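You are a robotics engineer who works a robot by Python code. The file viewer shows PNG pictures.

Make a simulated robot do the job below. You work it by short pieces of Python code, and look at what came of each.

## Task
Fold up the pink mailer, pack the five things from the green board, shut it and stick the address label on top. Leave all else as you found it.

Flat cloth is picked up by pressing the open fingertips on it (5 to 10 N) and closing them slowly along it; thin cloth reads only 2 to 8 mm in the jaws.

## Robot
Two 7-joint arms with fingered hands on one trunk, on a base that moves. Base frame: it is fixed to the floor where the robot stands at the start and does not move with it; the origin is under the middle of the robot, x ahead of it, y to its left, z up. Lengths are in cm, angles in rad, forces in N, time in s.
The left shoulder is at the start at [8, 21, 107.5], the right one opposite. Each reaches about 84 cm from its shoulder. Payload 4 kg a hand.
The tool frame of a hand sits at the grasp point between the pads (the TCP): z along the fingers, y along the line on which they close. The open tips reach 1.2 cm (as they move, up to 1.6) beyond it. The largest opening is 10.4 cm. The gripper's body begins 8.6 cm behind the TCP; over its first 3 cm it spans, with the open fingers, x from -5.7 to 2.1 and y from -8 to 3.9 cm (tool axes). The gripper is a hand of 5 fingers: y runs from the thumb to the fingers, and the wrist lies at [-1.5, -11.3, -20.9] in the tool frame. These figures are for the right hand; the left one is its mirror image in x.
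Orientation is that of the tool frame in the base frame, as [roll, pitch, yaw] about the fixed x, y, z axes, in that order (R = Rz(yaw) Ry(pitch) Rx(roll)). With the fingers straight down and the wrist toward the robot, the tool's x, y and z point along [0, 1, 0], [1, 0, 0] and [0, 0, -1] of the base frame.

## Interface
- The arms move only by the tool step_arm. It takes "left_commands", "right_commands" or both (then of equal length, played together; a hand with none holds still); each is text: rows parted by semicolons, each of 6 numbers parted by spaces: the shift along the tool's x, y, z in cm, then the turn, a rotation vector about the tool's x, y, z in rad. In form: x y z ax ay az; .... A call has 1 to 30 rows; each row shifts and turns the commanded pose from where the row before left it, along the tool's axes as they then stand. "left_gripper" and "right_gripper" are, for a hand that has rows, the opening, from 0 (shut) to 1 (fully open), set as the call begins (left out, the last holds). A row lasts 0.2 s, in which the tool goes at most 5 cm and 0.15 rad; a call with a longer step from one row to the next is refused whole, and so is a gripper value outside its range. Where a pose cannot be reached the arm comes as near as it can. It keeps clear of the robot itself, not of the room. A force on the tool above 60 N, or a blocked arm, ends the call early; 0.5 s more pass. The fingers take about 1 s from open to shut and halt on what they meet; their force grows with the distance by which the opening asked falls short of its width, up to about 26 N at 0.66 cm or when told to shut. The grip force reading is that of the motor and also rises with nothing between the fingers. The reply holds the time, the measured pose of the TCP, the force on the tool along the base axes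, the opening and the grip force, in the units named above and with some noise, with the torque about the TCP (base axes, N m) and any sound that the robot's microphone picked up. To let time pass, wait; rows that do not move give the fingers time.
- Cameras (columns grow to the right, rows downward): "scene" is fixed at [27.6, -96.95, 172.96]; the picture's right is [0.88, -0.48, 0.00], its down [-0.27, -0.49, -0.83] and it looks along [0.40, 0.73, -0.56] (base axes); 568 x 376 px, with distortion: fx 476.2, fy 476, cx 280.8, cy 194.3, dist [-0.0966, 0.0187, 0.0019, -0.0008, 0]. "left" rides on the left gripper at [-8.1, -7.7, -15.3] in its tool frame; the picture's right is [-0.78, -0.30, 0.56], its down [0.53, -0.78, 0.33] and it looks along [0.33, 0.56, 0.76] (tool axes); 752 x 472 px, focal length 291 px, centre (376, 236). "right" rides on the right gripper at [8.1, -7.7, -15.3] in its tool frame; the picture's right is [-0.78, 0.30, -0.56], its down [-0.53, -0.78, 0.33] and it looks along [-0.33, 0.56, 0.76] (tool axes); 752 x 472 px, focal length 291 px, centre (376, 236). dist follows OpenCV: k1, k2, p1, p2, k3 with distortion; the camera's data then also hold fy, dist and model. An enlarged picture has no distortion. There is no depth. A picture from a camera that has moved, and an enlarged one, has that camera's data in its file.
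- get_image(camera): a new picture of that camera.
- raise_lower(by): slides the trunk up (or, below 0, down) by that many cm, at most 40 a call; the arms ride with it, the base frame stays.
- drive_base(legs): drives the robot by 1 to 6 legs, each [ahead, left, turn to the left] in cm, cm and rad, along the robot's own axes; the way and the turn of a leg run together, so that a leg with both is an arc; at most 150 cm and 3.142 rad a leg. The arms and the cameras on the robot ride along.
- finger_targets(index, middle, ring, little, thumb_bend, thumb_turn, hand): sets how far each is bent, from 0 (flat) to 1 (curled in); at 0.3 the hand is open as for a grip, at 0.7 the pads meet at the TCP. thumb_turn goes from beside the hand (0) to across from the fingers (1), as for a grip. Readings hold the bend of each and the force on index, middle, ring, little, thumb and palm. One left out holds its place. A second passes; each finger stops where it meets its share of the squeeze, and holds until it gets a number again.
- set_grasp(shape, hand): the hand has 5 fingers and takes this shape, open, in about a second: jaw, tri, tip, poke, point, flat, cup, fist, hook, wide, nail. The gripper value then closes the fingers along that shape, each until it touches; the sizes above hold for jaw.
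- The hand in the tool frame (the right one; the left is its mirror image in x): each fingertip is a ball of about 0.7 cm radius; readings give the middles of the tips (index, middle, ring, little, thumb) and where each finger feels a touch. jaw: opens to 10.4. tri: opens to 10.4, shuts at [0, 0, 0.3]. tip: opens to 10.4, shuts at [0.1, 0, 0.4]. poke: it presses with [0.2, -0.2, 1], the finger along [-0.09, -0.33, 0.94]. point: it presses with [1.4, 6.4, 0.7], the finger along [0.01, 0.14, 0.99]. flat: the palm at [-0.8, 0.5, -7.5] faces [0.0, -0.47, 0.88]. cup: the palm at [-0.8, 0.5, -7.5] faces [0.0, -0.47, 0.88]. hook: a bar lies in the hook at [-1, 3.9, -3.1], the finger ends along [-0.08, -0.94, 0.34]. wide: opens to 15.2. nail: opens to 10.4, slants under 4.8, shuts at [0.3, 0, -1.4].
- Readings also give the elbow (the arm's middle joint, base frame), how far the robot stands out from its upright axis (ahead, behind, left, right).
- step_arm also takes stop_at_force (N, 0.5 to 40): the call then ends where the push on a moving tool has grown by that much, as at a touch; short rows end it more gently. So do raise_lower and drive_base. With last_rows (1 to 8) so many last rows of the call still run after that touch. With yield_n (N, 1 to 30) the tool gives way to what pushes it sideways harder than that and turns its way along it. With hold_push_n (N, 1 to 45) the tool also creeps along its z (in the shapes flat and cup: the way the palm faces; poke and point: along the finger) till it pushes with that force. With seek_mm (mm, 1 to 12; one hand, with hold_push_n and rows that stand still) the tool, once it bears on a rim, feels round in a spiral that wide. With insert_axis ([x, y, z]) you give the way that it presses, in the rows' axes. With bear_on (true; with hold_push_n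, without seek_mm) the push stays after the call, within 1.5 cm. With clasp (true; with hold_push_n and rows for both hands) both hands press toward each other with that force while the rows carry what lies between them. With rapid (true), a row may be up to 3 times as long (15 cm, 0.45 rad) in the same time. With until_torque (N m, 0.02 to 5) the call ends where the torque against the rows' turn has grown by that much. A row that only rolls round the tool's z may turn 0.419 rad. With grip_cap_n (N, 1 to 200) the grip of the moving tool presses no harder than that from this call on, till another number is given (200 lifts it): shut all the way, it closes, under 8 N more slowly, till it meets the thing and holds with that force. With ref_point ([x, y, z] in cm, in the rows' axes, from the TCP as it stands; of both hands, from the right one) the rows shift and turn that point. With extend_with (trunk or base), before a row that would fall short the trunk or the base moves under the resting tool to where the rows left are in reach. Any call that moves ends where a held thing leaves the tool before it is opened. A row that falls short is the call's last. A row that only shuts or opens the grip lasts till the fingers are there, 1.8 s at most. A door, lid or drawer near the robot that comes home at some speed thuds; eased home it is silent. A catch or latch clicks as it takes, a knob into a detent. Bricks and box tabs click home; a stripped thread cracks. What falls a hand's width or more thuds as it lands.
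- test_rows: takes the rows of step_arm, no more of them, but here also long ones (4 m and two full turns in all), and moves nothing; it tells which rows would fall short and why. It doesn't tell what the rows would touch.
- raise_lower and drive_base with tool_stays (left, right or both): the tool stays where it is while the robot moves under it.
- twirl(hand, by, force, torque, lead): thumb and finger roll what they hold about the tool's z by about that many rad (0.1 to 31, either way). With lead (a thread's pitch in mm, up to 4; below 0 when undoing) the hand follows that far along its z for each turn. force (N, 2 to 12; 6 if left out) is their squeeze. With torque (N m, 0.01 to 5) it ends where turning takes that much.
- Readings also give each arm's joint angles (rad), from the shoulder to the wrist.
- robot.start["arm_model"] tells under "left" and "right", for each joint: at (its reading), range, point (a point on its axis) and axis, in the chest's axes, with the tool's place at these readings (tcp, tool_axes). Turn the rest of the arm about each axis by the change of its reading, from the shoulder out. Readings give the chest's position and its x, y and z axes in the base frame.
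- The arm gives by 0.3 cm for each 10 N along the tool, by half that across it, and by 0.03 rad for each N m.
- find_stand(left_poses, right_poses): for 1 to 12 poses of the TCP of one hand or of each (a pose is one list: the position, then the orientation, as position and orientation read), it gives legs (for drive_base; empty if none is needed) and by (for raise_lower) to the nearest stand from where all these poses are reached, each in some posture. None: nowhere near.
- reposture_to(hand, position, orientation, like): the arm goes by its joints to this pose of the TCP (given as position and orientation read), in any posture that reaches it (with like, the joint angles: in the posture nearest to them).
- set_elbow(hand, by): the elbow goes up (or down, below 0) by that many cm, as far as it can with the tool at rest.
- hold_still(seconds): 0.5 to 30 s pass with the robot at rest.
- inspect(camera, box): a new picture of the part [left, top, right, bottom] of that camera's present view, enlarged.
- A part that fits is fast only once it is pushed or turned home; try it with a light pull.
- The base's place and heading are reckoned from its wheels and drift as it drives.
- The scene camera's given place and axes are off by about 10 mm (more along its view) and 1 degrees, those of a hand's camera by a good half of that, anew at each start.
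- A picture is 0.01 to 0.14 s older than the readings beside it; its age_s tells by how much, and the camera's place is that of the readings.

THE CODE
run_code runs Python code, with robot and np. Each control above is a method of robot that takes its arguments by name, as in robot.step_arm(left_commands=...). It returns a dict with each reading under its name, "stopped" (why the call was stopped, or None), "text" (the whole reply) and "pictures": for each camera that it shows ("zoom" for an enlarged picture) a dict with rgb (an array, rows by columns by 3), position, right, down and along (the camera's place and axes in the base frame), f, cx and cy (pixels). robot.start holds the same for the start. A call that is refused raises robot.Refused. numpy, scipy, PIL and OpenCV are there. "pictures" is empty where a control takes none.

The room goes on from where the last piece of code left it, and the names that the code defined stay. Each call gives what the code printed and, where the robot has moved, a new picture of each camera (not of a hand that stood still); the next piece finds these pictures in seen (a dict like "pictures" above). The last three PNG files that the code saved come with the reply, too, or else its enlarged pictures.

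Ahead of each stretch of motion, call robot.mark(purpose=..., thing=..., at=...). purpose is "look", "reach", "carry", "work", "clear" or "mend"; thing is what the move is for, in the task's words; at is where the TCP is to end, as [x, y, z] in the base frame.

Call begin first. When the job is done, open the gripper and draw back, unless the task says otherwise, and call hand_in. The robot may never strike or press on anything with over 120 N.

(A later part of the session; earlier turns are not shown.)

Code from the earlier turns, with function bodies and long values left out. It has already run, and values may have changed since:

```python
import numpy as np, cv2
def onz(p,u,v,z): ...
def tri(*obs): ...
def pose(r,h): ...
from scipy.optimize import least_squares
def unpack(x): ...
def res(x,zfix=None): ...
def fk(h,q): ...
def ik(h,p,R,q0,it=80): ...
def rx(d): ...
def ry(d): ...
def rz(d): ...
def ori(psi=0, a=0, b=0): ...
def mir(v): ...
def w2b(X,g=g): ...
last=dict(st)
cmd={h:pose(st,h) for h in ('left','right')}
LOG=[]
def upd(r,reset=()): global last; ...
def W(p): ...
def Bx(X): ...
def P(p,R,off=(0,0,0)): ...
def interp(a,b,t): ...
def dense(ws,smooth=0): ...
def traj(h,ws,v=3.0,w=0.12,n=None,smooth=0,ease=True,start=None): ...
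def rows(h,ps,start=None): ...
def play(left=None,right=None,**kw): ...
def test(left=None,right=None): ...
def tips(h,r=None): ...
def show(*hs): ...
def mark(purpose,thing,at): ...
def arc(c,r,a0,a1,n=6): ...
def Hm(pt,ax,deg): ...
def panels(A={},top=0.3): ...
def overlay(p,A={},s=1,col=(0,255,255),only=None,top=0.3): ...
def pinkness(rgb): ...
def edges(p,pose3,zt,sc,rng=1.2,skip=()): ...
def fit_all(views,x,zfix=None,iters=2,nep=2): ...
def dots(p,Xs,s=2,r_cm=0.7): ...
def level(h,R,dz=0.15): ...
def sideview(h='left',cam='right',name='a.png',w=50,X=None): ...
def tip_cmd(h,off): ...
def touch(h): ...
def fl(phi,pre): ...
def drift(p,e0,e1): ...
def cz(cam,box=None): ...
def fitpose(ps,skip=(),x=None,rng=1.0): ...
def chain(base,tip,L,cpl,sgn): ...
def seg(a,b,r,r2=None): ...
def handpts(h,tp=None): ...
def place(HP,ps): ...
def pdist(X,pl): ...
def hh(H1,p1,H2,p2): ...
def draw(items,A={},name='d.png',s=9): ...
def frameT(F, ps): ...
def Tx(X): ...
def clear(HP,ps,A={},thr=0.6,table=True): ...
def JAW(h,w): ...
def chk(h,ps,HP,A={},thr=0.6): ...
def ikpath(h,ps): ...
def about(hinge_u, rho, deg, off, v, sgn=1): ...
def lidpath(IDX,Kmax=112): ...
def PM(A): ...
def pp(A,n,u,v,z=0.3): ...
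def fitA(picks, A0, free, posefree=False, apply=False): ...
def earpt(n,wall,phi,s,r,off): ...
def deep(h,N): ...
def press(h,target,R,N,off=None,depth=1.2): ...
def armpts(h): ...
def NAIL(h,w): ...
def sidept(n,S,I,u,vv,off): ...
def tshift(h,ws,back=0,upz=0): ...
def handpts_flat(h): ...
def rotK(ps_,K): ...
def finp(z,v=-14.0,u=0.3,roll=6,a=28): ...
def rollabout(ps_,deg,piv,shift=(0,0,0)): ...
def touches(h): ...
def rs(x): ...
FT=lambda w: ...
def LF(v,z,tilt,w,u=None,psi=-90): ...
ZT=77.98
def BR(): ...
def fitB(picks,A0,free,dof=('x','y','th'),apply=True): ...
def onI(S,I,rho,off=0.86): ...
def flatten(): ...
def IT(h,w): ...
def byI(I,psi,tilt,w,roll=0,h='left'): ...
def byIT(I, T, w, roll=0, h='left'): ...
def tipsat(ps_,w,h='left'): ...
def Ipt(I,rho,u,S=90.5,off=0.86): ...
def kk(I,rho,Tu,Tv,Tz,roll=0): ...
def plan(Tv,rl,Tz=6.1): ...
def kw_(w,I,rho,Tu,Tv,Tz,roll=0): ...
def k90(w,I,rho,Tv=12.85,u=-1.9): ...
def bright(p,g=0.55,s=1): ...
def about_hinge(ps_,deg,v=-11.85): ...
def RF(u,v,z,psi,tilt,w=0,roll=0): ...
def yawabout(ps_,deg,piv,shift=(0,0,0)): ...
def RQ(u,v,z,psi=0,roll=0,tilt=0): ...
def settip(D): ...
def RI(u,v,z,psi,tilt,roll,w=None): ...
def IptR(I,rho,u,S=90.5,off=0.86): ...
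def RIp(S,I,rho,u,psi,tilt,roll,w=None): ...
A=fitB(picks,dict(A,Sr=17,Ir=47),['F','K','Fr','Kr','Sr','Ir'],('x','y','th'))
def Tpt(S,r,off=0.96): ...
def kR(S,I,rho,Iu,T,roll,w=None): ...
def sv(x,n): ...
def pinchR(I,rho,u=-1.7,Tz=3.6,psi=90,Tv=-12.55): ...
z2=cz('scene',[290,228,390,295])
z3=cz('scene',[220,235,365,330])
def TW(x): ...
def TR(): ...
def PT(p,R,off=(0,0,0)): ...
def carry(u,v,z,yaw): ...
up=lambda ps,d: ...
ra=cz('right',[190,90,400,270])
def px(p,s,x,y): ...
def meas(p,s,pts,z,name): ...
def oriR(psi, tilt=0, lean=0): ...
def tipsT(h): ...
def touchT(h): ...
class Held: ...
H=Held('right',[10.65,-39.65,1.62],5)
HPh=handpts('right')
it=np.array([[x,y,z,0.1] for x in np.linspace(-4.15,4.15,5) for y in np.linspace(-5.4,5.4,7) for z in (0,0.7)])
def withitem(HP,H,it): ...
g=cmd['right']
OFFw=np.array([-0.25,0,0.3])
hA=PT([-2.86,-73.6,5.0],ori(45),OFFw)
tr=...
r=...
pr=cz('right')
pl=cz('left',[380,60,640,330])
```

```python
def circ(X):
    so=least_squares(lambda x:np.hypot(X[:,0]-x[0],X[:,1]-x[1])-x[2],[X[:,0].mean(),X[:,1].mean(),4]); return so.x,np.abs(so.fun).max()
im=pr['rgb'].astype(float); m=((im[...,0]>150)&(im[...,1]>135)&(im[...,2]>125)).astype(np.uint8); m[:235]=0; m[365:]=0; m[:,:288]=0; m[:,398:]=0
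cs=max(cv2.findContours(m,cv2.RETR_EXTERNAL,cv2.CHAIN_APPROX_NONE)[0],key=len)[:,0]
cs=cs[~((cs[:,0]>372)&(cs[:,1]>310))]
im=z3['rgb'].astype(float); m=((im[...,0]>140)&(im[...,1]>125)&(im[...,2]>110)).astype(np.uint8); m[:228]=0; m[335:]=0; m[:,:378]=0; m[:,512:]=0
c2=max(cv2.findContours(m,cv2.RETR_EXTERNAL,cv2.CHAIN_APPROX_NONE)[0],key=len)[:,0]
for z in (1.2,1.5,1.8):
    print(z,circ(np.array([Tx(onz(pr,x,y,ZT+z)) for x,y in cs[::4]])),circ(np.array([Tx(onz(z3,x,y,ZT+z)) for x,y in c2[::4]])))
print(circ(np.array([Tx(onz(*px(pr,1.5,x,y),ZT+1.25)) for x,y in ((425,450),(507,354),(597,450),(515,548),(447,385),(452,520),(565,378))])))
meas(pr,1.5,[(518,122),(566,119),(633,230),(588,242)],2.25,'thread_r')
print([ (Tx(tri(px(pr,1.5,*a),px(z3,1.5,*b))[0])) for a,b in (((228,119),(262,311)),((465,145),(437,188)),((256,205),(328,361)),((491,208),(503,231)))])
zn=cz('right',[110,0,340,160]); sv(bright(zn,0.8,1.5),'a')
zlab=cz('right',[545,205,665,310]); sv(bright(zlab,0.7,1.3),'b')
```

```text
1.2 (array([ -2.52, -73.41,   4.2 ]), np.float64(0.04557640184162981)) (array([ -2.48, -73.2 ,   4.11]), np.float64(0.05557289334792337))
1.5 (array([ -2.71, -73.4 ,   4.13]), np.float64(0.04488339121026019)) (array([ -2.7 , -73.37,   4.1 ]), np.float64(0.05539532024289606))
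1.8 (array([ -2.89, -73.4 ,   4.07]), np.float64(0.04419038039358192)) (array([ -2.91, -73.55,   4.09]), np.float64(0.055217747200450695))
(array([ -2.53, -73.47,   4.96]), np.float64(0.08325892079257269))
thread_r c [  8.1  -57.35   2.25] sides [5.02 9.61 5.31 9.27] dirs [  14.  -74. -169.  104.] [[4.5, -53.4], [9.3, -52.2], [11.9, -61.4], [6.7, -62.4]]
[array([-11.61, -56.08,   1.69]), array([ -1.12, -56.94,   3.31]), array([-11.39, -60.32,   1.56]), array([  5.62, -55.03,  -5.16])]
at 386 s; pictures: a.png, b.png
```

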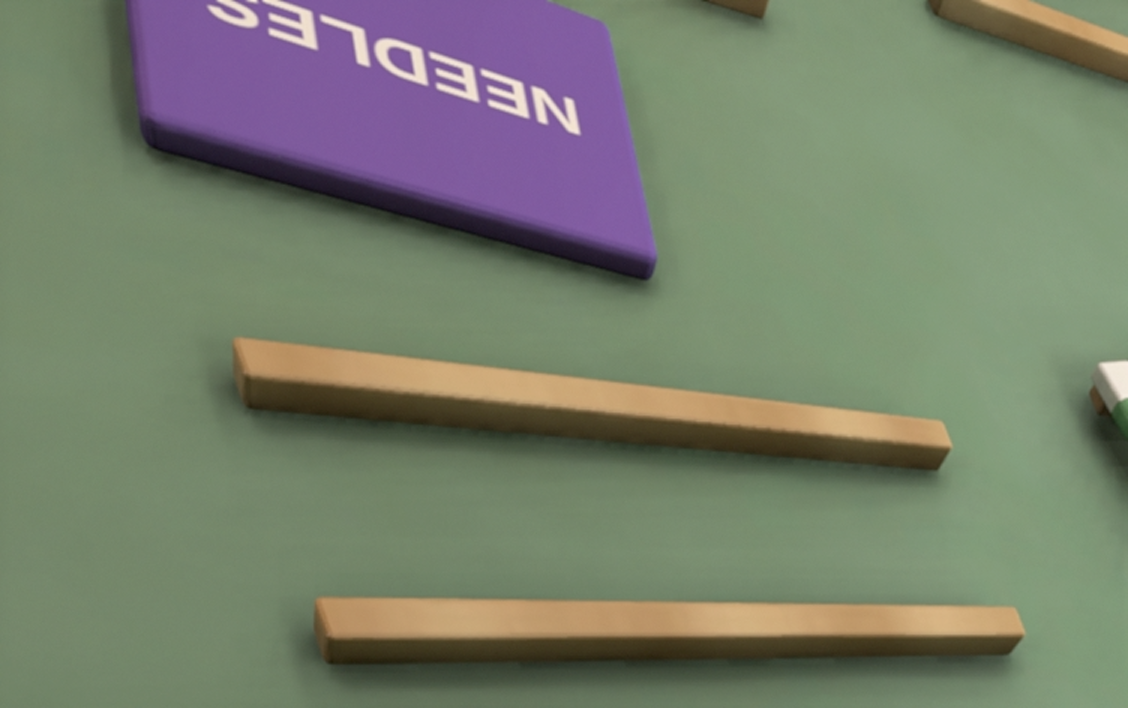

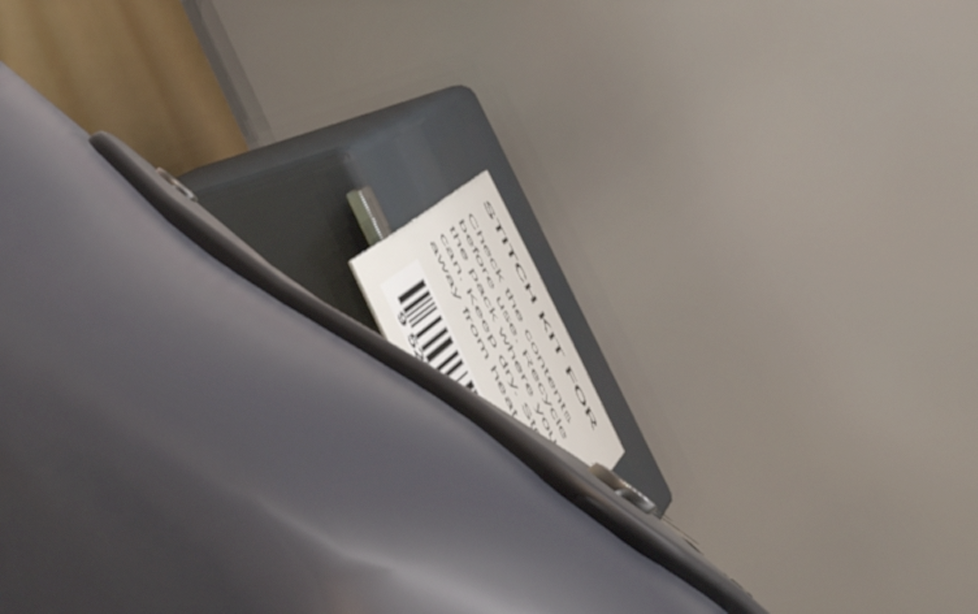

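```python
hG=PT([-2.65,-73.4,2.2],ori(45),OFFw)
r=play(right=traj('right',[hG],n=3,ease=False),right_gripper=11.2/15.2); print(tipsT('right'),last['right_ft_force'],last['right_width'])
if not r['stopped']:
    r=play(right=traj('right',[up(hG,-1.1)],n=3,ease=False),stop_at_force=2.0); print(tipsT('right'),last['right_ft_force'],last['right_finger forces'],touchT('right'))
pr=cz('right',[230,150,470,450]); sv(bright(pr,0.85,1.2),'a')
```

```text
right joints allow a turn about the tool's z of: [3.491, -0.524]
[[  0.89 -68.38   2.34]
 [  2.03 -69.7    2.18]
 [  3.4  -70.76   2.63]
 [  3.97 -72.08   4.39]
 [ -7.41 -77.47   2.34]] [0.0, 0.0, -0.1] 11.33
STOP: stopped in row 3 (right hand): the force on the tool changed by as much as was asked; the commanded pose now lies on the row's line, as far along as the tool got
right joints allow a turn about the tool's z of: [3.491, -0.349]|stopped in row 3 (right hand): the force on the tool changed by as much as was asked; the commanded pose now lies on the row's line, as far along as the tool got
[[  0.89 -68.27   1.72]
 [  2.07 -69.46   1.6 ]
 [  3.37 -70.65   2.06]
 [  4.12 -71.98   3.91]
 [ -7.57 -77.61   1.78]] [0.0, -0.3, 0.4] [0.0, 0.0, 0.0, 0.0, 0.0, 0.1] []
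at 388 s; pictures: scene, right, a.png
```

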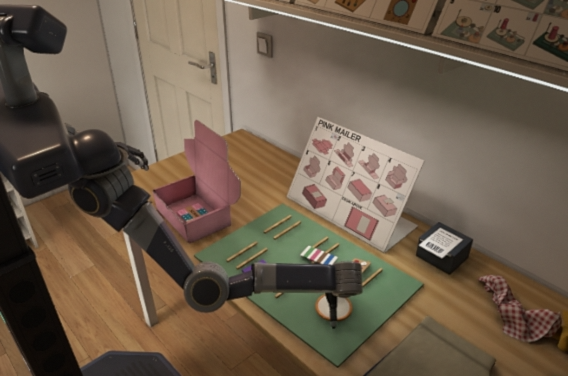

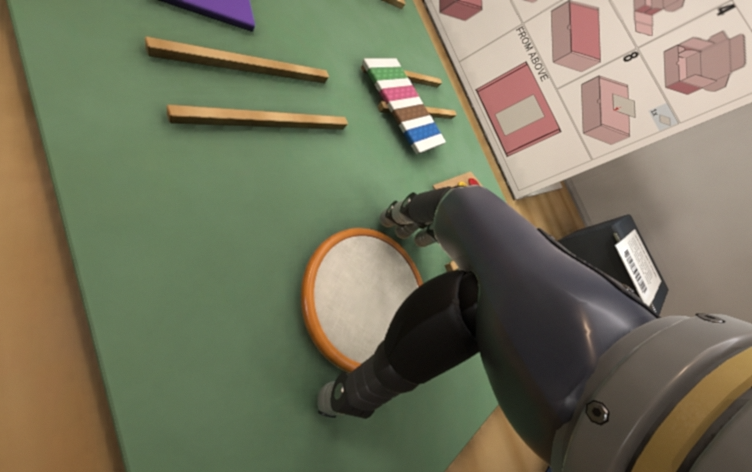

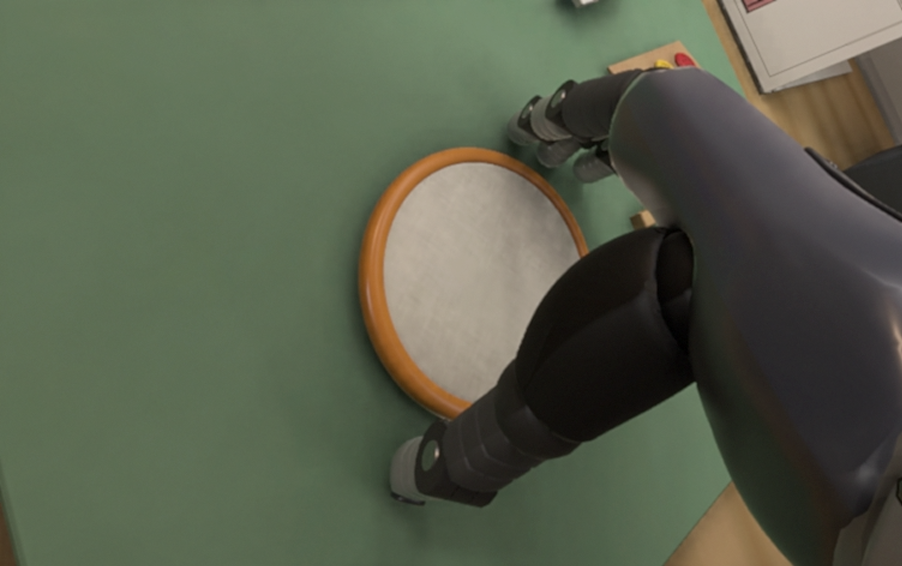

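```python
g=up(pose(last,'right'),0.15)
r=play(right=[g],right_gripper=0.0,grip_cap_n=10); print(last['right_width'],last['right_finger forces'],last['right_ft_force']); print(tipsT('right'),touchT('right'))
H=Held('right',[-2.7,-73.4,0.8],45)
if not r['stopped'] and 8.6<last['right_width']<10.4:
    cmd['right']=pose(last,'right')
    tr=traj('right',[H.T([-2.7,-73.3,3.5],45),H.T([-5,-62,9.5],50),H.T([-9,-38,12],58),H.B([-0.8,-12,11.5],68),H.B([0.3,-1,10.5],70),H.B([0.5,0,6],70),H.B([0.5,0,1.8],70)],v=3.4,w=0.1,smooth=2)
    it=np.array([[4.6*np.cos(a),4.6*np.sin(a),0.4,0.4] for a in np.arange(0,6.28,0.4)])
    chk('right',tr,withitem(handpts('right'),H,it),A,1.0); test(right=tr)
    mark('carry','embroidery hoop',tr[-1][0])
    r=play(right=tr[:3]); print(last['right_width'],last['right_finger forces'],last['right_ft_force'],tipsT('right'),touchT('right'))
pr=cz('right',[230,150,470,450]); sv(bright(pr,0.85,1.2),'a')
```

```text
right joints allow a turn about the tool's z of: [3.491, -0.349]
9.56 [0.2, 1.3, 0.0, 0.0, 0.0, 0.0] [0.2, 1.7, 1.7]
[[  0.21 -68.9    1.58]
 [  1.62 -69.82   1.67]
 [  2.6  -71.34   2.06]
 [  3.44 -72.55   3.69]
 [ -7.32 -77.21   1.83]] [None, [1.61, -69.52, 0.88], None, None, None]
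right_commands every row is in reach
right fingertips at the last pose, as now bent (base frame): [[64.5, 33.7, 80.6], [66.3, 33.7, 80.6], [67.9, 33.1, 81.0], [69.3, 32.7, 82.7], [62.6, 23.0, 80.8]]
right joints allow a turn about the tool's z of: [2.967, -1.745]
8.77 [5.7, 2.6, 1.5, 0.0, 10.0, 0.1] [1.2, 0.4, -0.9] [[ -1.31 -63.41   7.05]
 [ -0.03 -64.55   7.08]
 [  0.68 -66.16   7.29]
 [  1.86 -67.07   8.8 ]
 [ -8.16 -71.41   7.11]] [[-1.44, -63.84, 7.0], [-0.46, -64.92, 7.09], [0.24, -66.34, 6.97], None, [-7.79, -71.01, 7.14]]
at 390 s; pictures: scene, right, a.png
```

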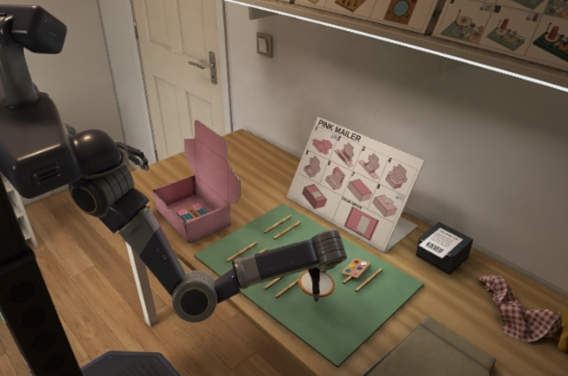

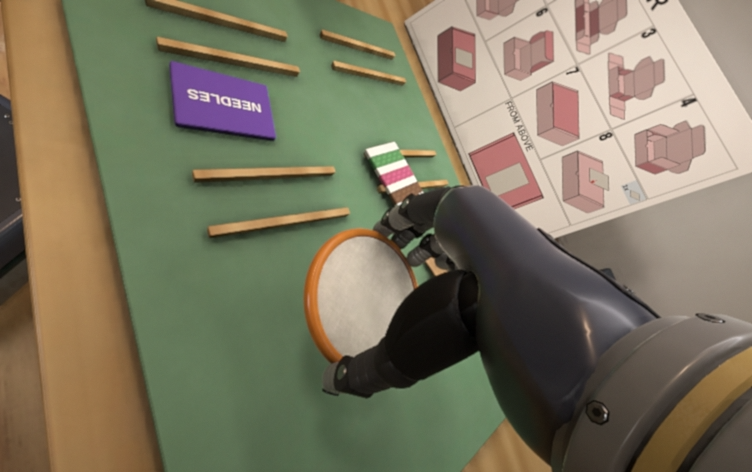

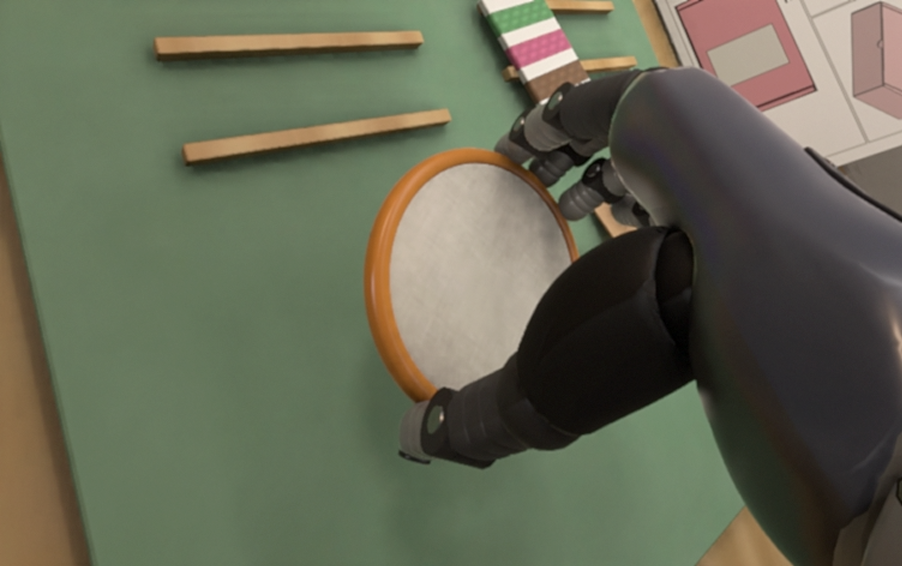

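```python
r=play(right=tr[3:]); show('right')
if not r['stopped']:
    r=play(right=traj('right',[H.B([0.5,0,0.7],70)],n=3,ease=False),stop_at_force=2.0); show('right')
pl=cz('left',[380,60,640,330]); sv(bright(pl,0.7,1.3),'a')
```

```text
right joints allow a turn about the tool's z of: [1.92, -1.745]
right tcp [-0.11  0.16  3.  ] err [-0.01  0.14  0.  ] 0.004 F [ 0.28  0.67 -0.9 ] w 8.99 ff [6.5, 2.9, 0.7, 0.0, 10.1, 0.0] 
   idx [1.16 5.22 2.63] mid [2.77 4.66 2.68] th [-1.92 -4.82  2.68] q [ 0.19  0.6  -1.06  1.4   0.67 -1.07 -0.27]
STOP: stopped in row 3 (right hand): the force on the tool changed by as much as was asked; the commanded pose now lies on the row's line, as far along as the tool got
right joints allow a turn about the tool's z of: [1.92, -1.745]|stopped in row 3 (right hand): the force on the tool changed by as much as was asked; the commanded pose now lies on the row's line, as far along as the tool got
right tcp [-0.13 -0.01  2.35] err [0. 0. 0.] 0.000 F [ 0.15 -1.23  1.7 ] w 8.99 ff [6.6, 3.0, 2.2, 0.0, 10.3, 0.1] 
   idx [1.14 5.05 1.98] mid [2.75 4.49 2.03] th [-1.94 -4.99  2.03] q [ 0.18  0.59 -1.06  1.39  0.67 -1.06 -0.28]
at 396 s; pictures: scene, right, a.png
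```

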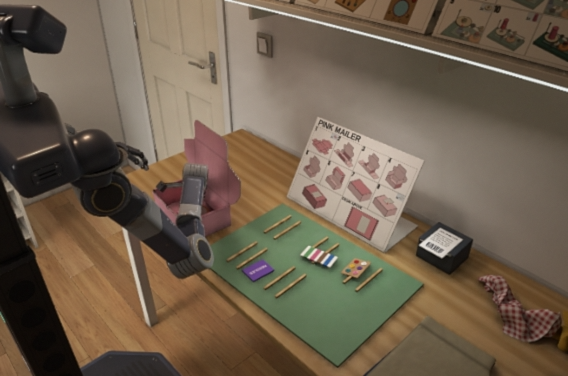

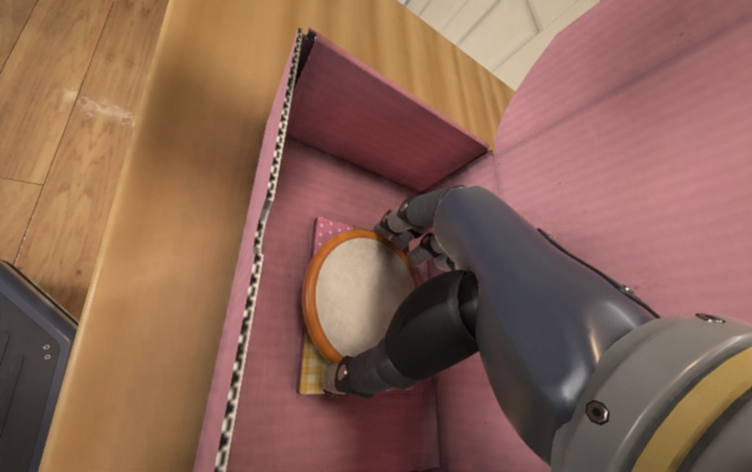

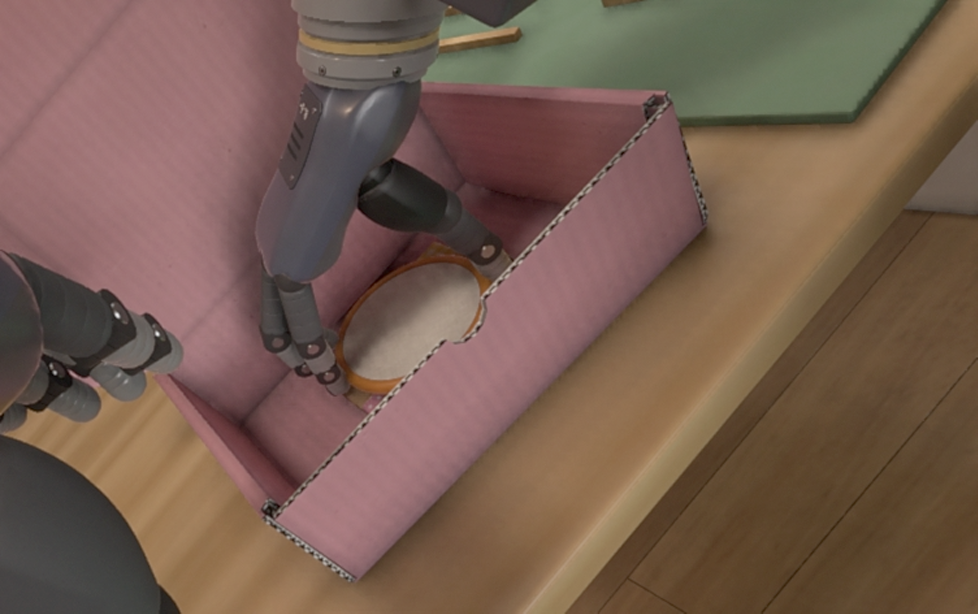

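```python
cmd['right']=pose(last,'right'); g=cmd['right']
e1=np.array([0.970,0.242,0]); e2=np.array([-0.242,0.970,0]); Ct=np.array([8.15,-57.5,0])
OFFj=np.array([0,0,0.6])
tA=PT(Ct-2.6*e2+[0,0,5.0],ori(14),OFFj)
tr=[g,up(g,0.15)]+traj('right',[up(g,5),P([-0.8,-2,12],ori(68,2)),P([-2.5,-17,13],ori(58,4)),PT([-7,-47,13],ori(38,6)),PT([7.5,-59,8.5],ori(15,1),OFFj),tA],v=4.0,w=0.12,smooth=2,start=up(g,0.15))
chk('right',tr[3:],handpts('right',JAW('right',10.8)),A,1.0); print(len(tr)); test(right=tr+[up(tA,-3.1)])
mark('clear','embroidery hoop',tr[6][0])
r=play(right=tr[:7],right_gripper=10.9/15.2)
if not r['stopped']:
    mark('reach','thread card',up(tA,-3.05)[0]); r=play(right=tr[7:],right_gripper=7.0/15.2)
print(tipsT('right'),last['right_width'],last['right_fingertips'])
pr=cz('right'); sv(bright(pr,0.85,1.5),'a'); pl=cz('left',[380,60,640,330]); sv(bright(pl,0.7,1.0),'b')
```

```text
20
right_commands every row is in reach
right fingertips at the last pose, as now bent (base frame): [[93.4, -10.4, 80.0], [94.2, -11.9, 80.0], [94.5, -13.7, 80.5], [95.2, -14.9, 81.9], [84.3, -15.6, 80.2]]
right joints allow a turn about the tool's z of: [1.571, -3.142]
right joints allow a turn about the tool's z of: [2.269, -0.873]
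[[ 12.94 -58.47   5.04]
 [ 13.32 -60.15   5.07]
 [ 13.77 -61.75   5.46]
 [ 14.02 -63.1    6.71]
 [  4.84 -61.14   5.27]] 7.24 [[0.58, 4.26, 0.44], [-1.14, 4.22, 0.41], [-2.8, 4.26, 0.02], [-4.17, 4.17, -1.23], [-0.02, -4.24, 0.25]]
at 403 s; pictures: scene, right, a.png, b.png
```

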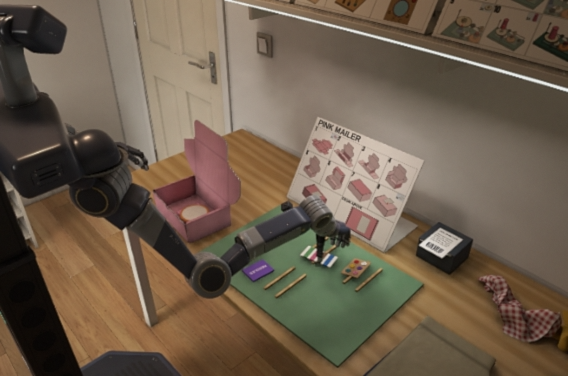

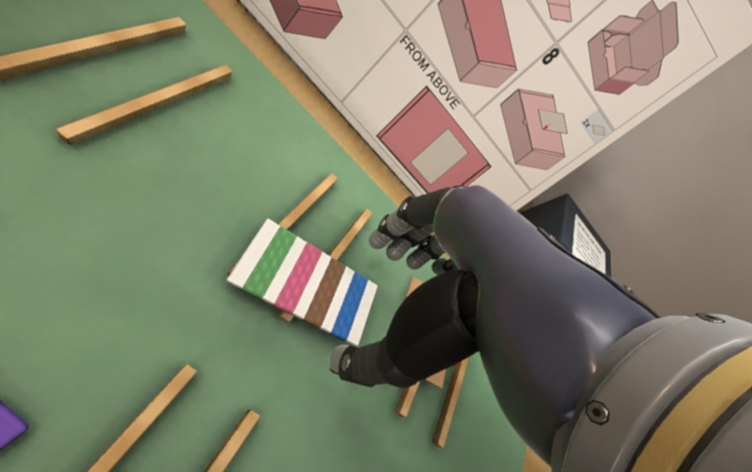

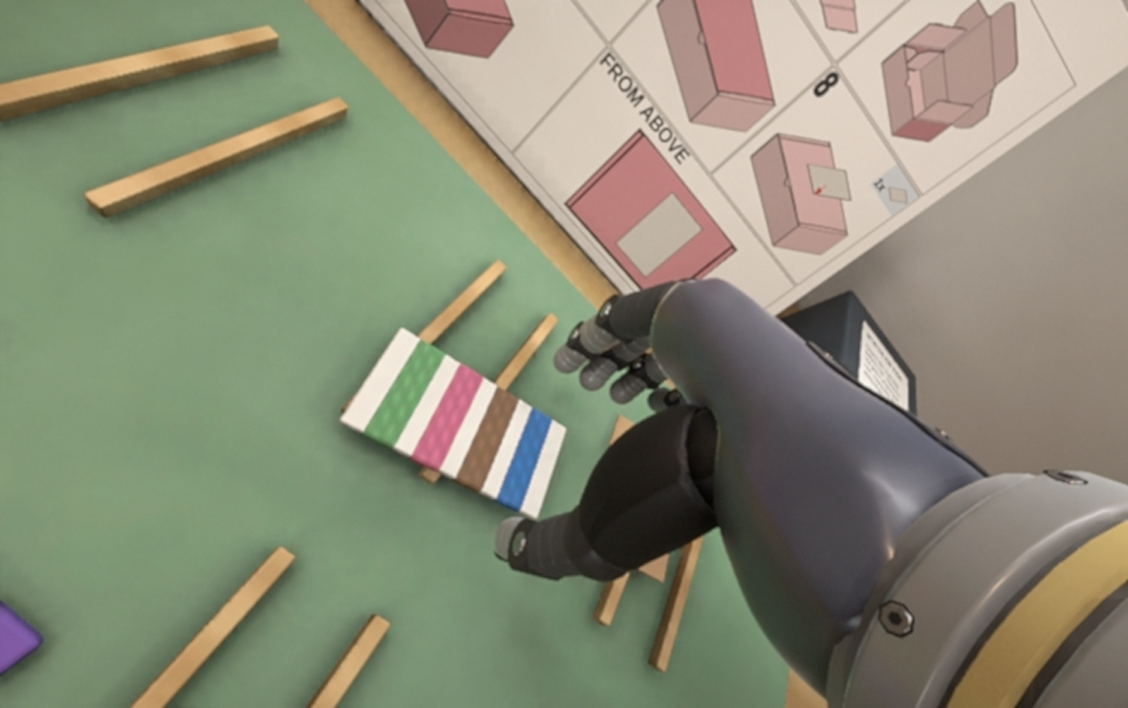

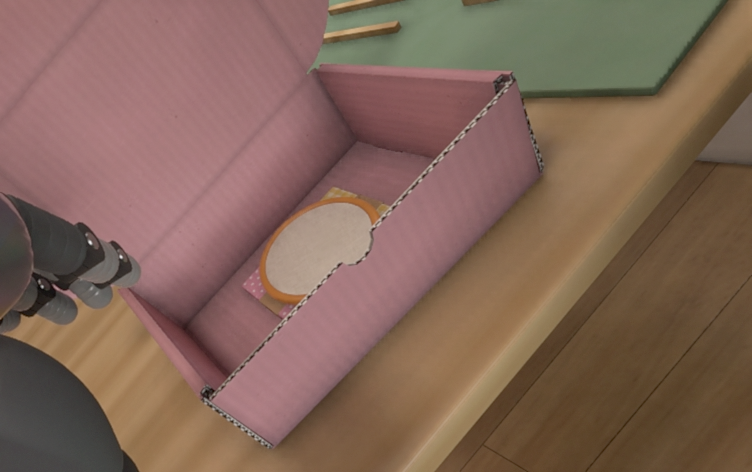

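```python
X=meas(pr,1.5,[(341,419),(402,328),(567,428),(537,516)],2.25,'thread_r')
print('rail',[np.round(Tx(onz(*px(pr,1.5,*q),ZT+1.62)),2) for q in ((552,316),(503,385),(429,475),(620,418),(604,618),(659,663))])
print(tri(px(pr,1.5,402,328),px(ra,1.6,737,488))[0]-[0,0,ZT], tri(px(pr,1.5,402,328),px(z2,1.4,152,138))[0]-[0,0,ZT])
zcard=cz('right',[360,60,640,230]); sv(bright(zcard,0.85,1.5),'a')
```

```text
thread_r c [  8.33 -57.6    2.25] sides [4.83 9.81 4.82 9.77] dirs [  14.  -75. -166.  105.] [[4.7, -53.5], [9.4, -52.3], [12.0, -61.7], [7.3, -62.9]]
rail [array([ 17.2 , -57.23,   1.62]), array([ 11.41, -57.68,   1.62]), array([  5.55, -57.76,   1.62]), array([ 15.62, -64.55,   1.62]), array([  6.08, -69.19,   1.62]), array([  6.27, -73.46,   1.62])]
[88.02 -5.59  2.23] [88.05 -5.58  2.11]
at 403 s; pictures: a.png
```

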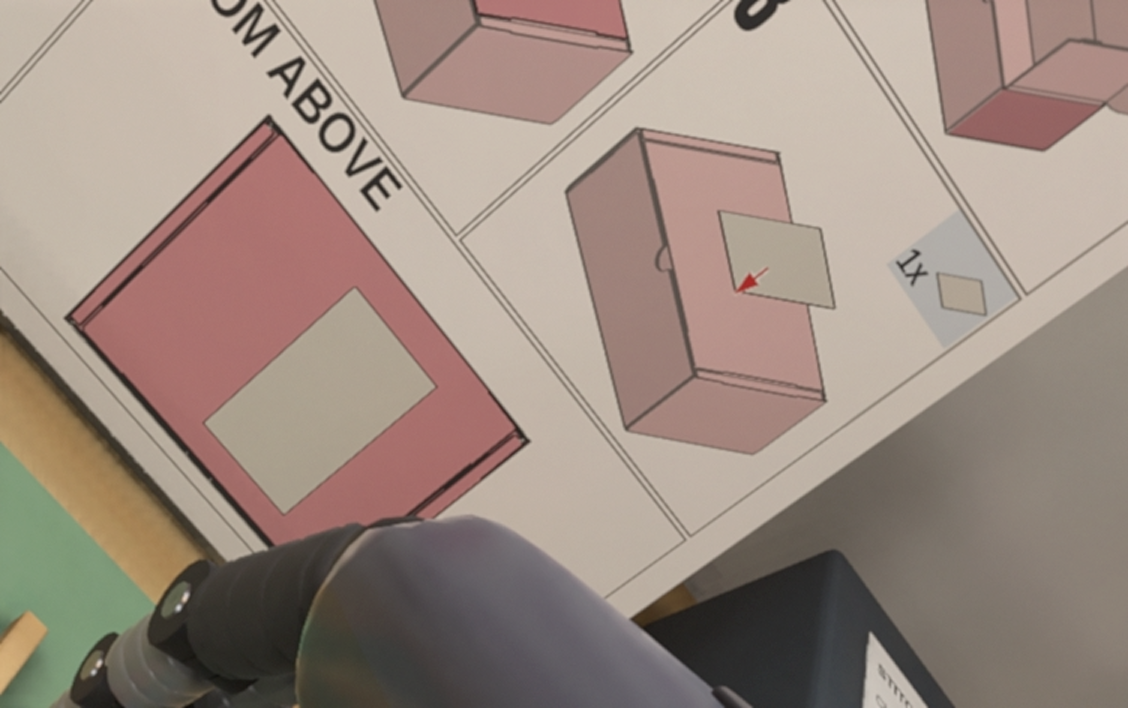

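```python
Ct=np.array([8.3,-57.6,0])
tG=PT(Ct-2.7*e2+[0,0,1.98],ori(14.5,1.2),[0,0,0.42])
r=play(right=traj('right',[tG],n=3,ease=False)); print(tipsT('right'),last['right_ft_force'],last['right_finger forces'])
if not r['stopped']:
    r=play(right=[tG]*6,right_gripper=0.0,grip_cap_n=10); print(last['right_width'],last['right_finger forces'],last['right_ft_force']); print(tipsT('right'),touchT('right'))
pr=cz('right',[200,150,470,420]); sv(bright(pr,0.85,1.2),'a')
```

```text
right joints allow a turn about the tool's z of: [2.269, -0.873]
[[ 12.93 -58.59   1.95]
 [ 13.32 -60.27   1.97]
 [ 13.77 -61.87   2.36]
 [ 14.01 -63.22   3.6 ]
 [  4.85 -61.32   1.99]] [1.7, 0.3, -0.1] [0.0, 0.1, 0.0, 0.1, 0.1, 0.1]
right joints allow a turn about the tool's z of: [2.269, -0.873]
4.25 [5.6, 4.3, 0.0, 0.0, 9.7, 0.1] [2.0, -0.5, 0.1]
[[ 11.32 -59.     2.19]
 [ 11.8  -60.74   2.22]
 [ 11.58 -62.41   2.46]
 [ 14.08 -63.28   3.77]
 [  5.72 -61.2    2.09]] [[11.0, -59.15, 2.16], [11.26, -60.87, 2.16], None, None, [6.16, -61.08, 2.18]]
at 407 s; pictures: scene, right, a.png
```

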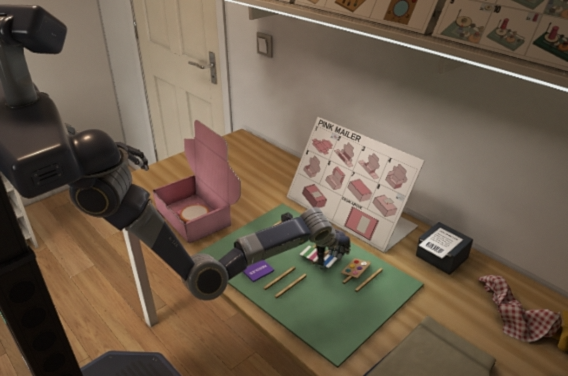

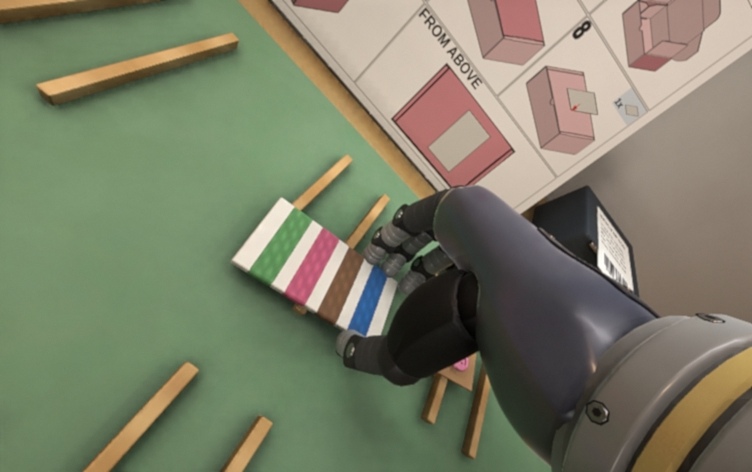

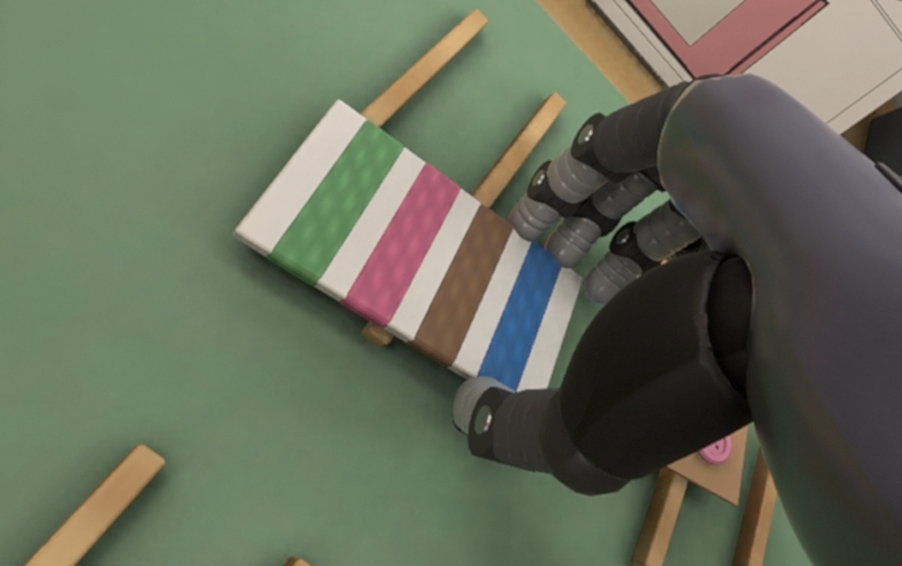

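```python
H=Held('right',[8.0,-57.7,1.62],14.5)
cmd['right']=pose(last,'right')
tr=traj('right',[H.T([7.6,-57.6,4.2],14),H.T([0,-51,9.5],10),H.T([-8.5,-38,12],2),H.B([-1.5,-12,11.5],0),H.B([0.1,-1,10.5],0),H.B([0.4,0,6],0),H.B([0.5,0,2.7],0)],v=3.4,w=0.1,smooth=2)
it=np.array([[x,y,z,0.1] for x in np.linspace(-2.4,2.4,3) for y in np.linspace(-4.9,4.9,7) for z in (0,0.6)])
chk('right',tr,withitem(handpts('right'),H,it),A,1.0); test(right=tr)
mark('carry','thread card',tr[-1][0])
r=play(right=tr[:3]); print(last['right_width'],last['right_finger forces'])
pr=cz('right'); sv(bright(pr,0.85,1.2),'b')
if not r['stopped'] and last['right_width']>3.7 and last['right_finger forces'][4]>5:
    r=play(right=tr[3:]); show('right')
    if not r['stopped']:
        r=play(right=traj('right',[H.B([0.5,0,1.6],0)],n=3,ease=False),stop_at_force=2.0); show('right')
pl=cz('left',[380,60,640,330]); sv(bright(pl,0.7,1.3),'a')
```

```text
right_commands every row is in reach
right fingertips at the last pose, as now bent (base frame): [[67.8, 27.0, 81.0], [68.0, 25.4, 81.0], [67.6, 23.7, 81.4], [69.9, 22.5, 82.6], [61.9, 25.7, 81.0]]
right joints allow a turn about the tool's z of: [2.793, -1.571]
4.23 [5.7, 4.2, 0.1, 0.0, 9.9, 0.1]
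right joints allow a turn about the tool's z of: [2.094, -3.316]
right tcp [ 0.74 -2.64  3.55] err [ 0.05  0.15 -0.06] 0.005 F [0.61 0.03 0.3 ] w 4.29 ff [5.4, 4.6, 0.0, 0.0, 9.9, 0.1] 
   idx [ 3.44 -1.93  3.2 ] mid [ 3.31 -3.73  3.24] th [-2.54 -2.69  3.12] q [-0.07  0.55 -1.03  1.46 -0.15 -1.51  1.2 ]
STOP: stopped in row 3 (right hand): the force on the tool changed by as much as was asked; the commanded pose now lies on the row's line, as far along as the tool got
right joints allow a turn about the tool's z of: [2.094, -3.316]|stopped in row 3 (right hand): the force on the tool changed by as much as was asked; the commanded pose now lies on the row's line, as far along as the tool got
right tcp [ 0.74 -2.35  3.26] err [0. 0. 0.] 0.000 F [1.09 0.67 0.4 ] w 4.36 ff [5.8, 3.8, 0.1, 0.1, 9.7, 0.1] 
   idx [ 3.41 -1.89  2.93] mid [ 3.31 -3.45  2.95] th [-2.62 -2.35  2.93] q [-0.08  0.55 -1.03  1.46 -0.15 -1.5   1.2 ]
at 413 s; pictures: scene, right, b.png, a.png
```

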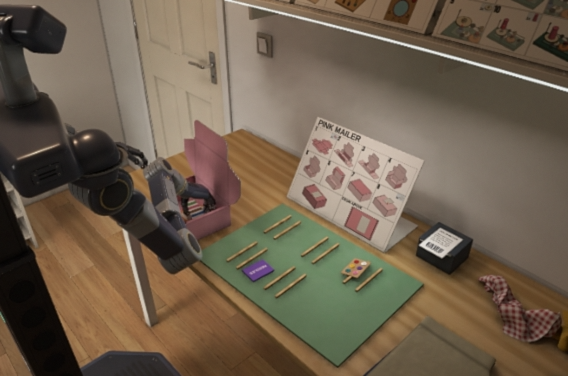

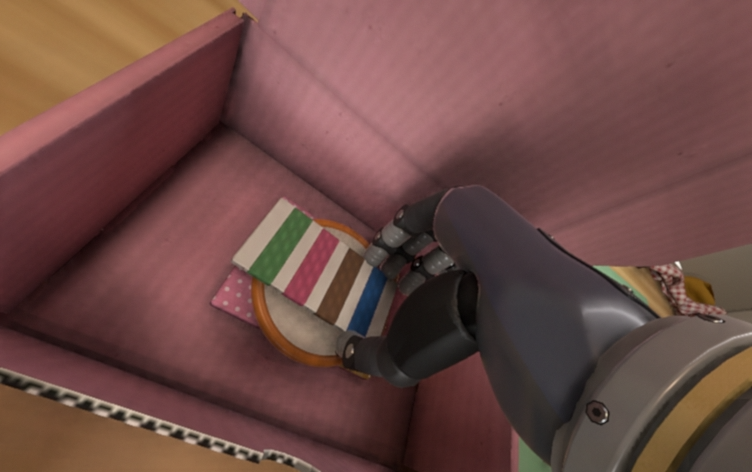

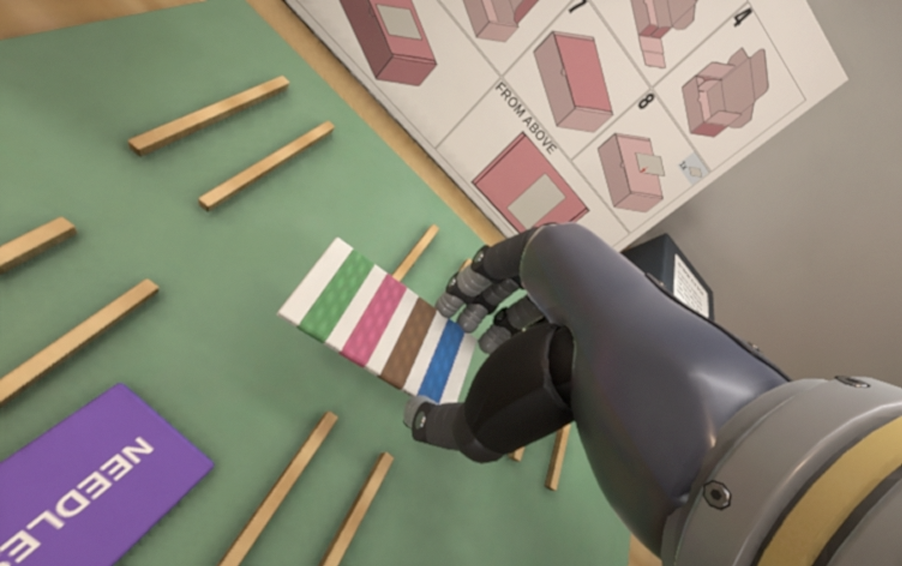

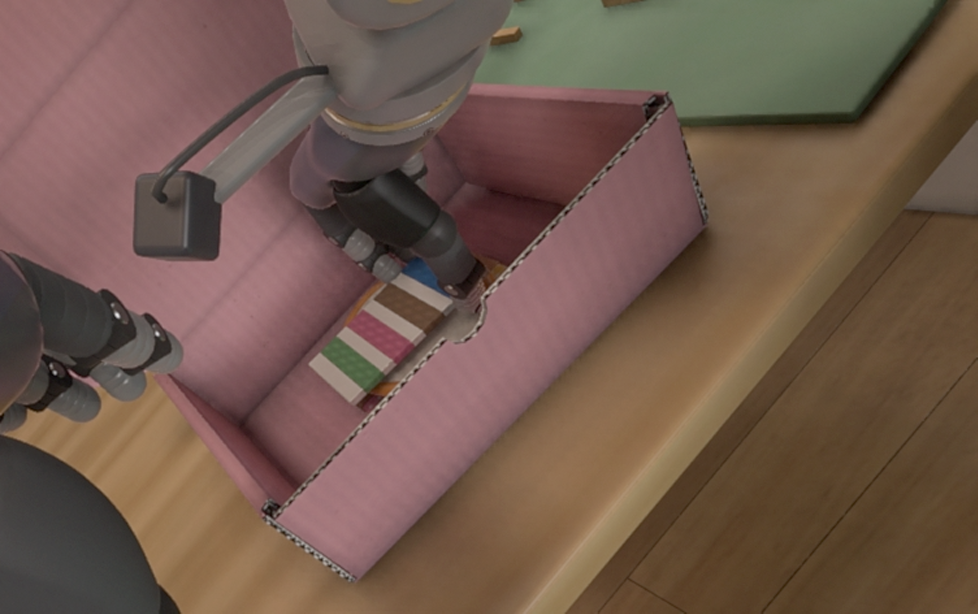

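```python
cmd['right']=pose(last,'right'); g=cmd['right']
nA=PT([-8.05,-49.3,4.6],ori(-5,1.2),[-0.25,0,0.42])
tr=[g,up(g,0.15)]+traj('right',[up(g,4),P([-1,-4,12],ori(0,2)),P([-2.5,-18,13],ori(0,2)),PT([-8.5,-46,10],ori(-5,1.5)),nA],v=4.0,w=0.12,smooth=2,start=up(g,0.15))
chk('right',tr[3:7],handpts('right',JAW('right',6.2)),A,1.0); chk('right',tr[7:],handpts('right',JAW('right',9.2)),A,1.0); print(len(tr)); test(right=tr+[up(nA,-3.1)])
mark('clear','thread card',tr[5][0])
r=play(right=tr[:6],right_gripper=6.2/15.2)
if not r['stopped']:
    mark('reach','needle pack',up(nA,-3.05)[0]); r=play(right=tr[6:],right_gripper=9.0/15.2)
print(tipsT('right'),last['right_width'],last['right_fingertips'])
pr=cz('right'); sv(bright(pr,0.85,1.5),'a'); pl=cz('left',[380,60,640,330]); sv(bright(pl,0.7,1.0),'b')
```

```text
15
right_commands every row is in reach
right fingertips at the last pose, as now bent (base frame): [[72.8, -5.6, 79.4], [72.9, -7.2, 79.4], [72.6, -8.9, 79.8], [75.0, -10.2, 81.0], [66.8, -6.8, 79.3]]
right joints allow a turn about the tool's z of: [0.349, -4.189]
right joints allow a turn about the tool's z of: [1.396, -3.665]
[[ -2.75 -49.24   4.23]
 [ -2.86 -50.83   4.18]
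 [ -3.11 -52.41   4.7 ]
 [ -3.27 -54.11   6.24]
 [-13.27 -48.8    4.1 ]] 9.05 [[0.56, 5.22, 0.44], [-1.04, 5.25, 0.48], [-2.63, 5.16, -0.05], [-4.33, 5.19, -1.59], [0.04, -5.3, 0.29]]
at 418 s; pictures: scene, right, a.png, b.png
```

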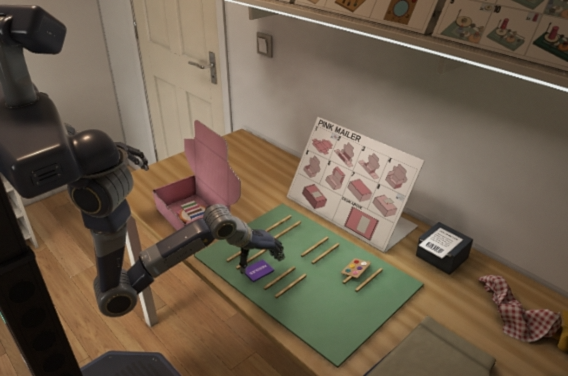

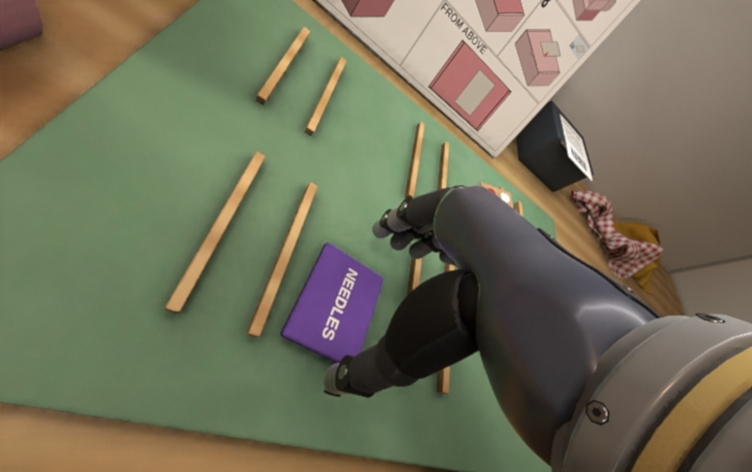

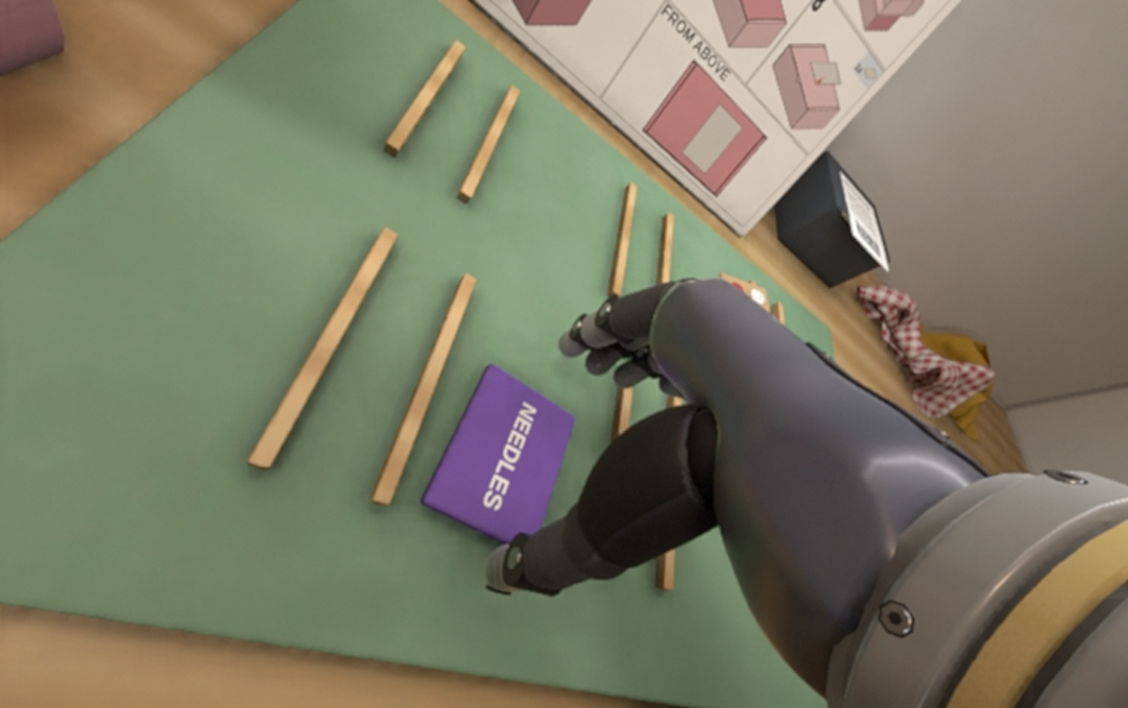

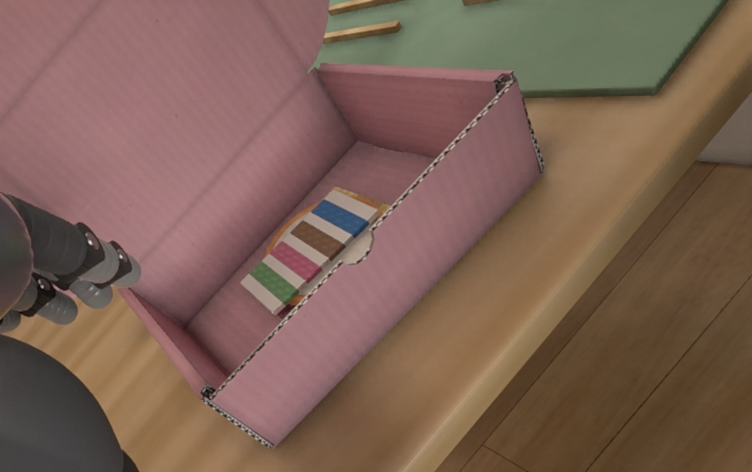

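```python
zlab2=cz('right',[505,90,625,200]); sv(bright(zlab2,0.6,1.5),'b')
X=meas(pr,1.5,[(422,501),(491,364),(575,417),(522,553)],1.4,'needles_r')
nG=PT([-8.05,-49.2,2.2],ori(-5,0.8),[-0.25,0,0.42])
r=play(right=traj('right',[nG],n=2,ease=False)); print(tipsT('right'))
if not r['stopped']:
    r=play(right=traj('right',[up(nG,-1.0)],n=3,ease=False),stop_at_force=2.5); print(tipsT('right'),last['right_ft_force'],last['right_finger forces'])
    r=play(right=[cmd['right']]*7,right_gripper=0.0,grip_cap_n=10,hold_push_n=3); print(last['right_width'],last['right_finger forces'],last['right_ft_force']); print(tipsT('right'),touchT('right'))
pr=cz('right',[230,170,470,420]); sv(bright(pr,0.85,1.2),'a')
```

```text
needles_r c [ -8.19 -48.89   1.4 ] sides [7.29 5.59 7.51 5.19] dirs [ -6. -95. 171.  83.] [[-11.5, -45.8], [-4.3, -46.6], [-4.7, -52.2], [-12.2, -51.0]]
right joints allow a turn about the tool's z of: [1.571, -3.665]
[[ -2.7  -49.02   2.13]
 [ -2.82 -50.61   2.09]
 [ -3.06 -52.19   2.61]
 [ -3.21 -53.89   4.14]
 [-13.22 -48.56   2.12]]
STOP: stopped in row 3 (right hand): the force on the tool changed by as much as was asked; the commanded pose now lies on the row's line, as far along as the tool got
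right joints allow a turn about the tool's z of: [1.571, -3.665]|stopped in row 3 (right hand): the force on the tool changed by as much as was asked; the commanded pose now lies on the row's line, as far along as the tool got
[[ -2.8  -49.03   1.6 ]
 [ -2.92 -50.63   1.56]
 [ -3.17 -52.21   2.08]
 [ -3.32 -53.91   3.61]
 [-13.33 -48.58   1.59]] [-0.2, 0.9, 1.3] [0.1, 0.5, 0.0, 0.0, 0.4, 0.1]
right joints allow a turn about the tool's z of: [1.571, -3.665]
6.94 [5.1, 2.4, 1.2, 0.0, 9.7, 0.0] [0.0, -0.6, 3.4]
[[ -4.04 -48.89   1.7 ]
 [ -4.29 -50.57   1.6 ]
 [ -4.67 -52.13   2.02]
 [ -4.84 -53.71   3.2 ]
 [-12.65 -48.75   1.66]] [[-4.57, -48.89, 1.51], [-4.65, -50.56, 1.52], [-4.86, -52.12, 1.49], None, [-12.18, -48.83, 1.42]]
at 422 s; pictures: scene, right, b.png, a.png
```

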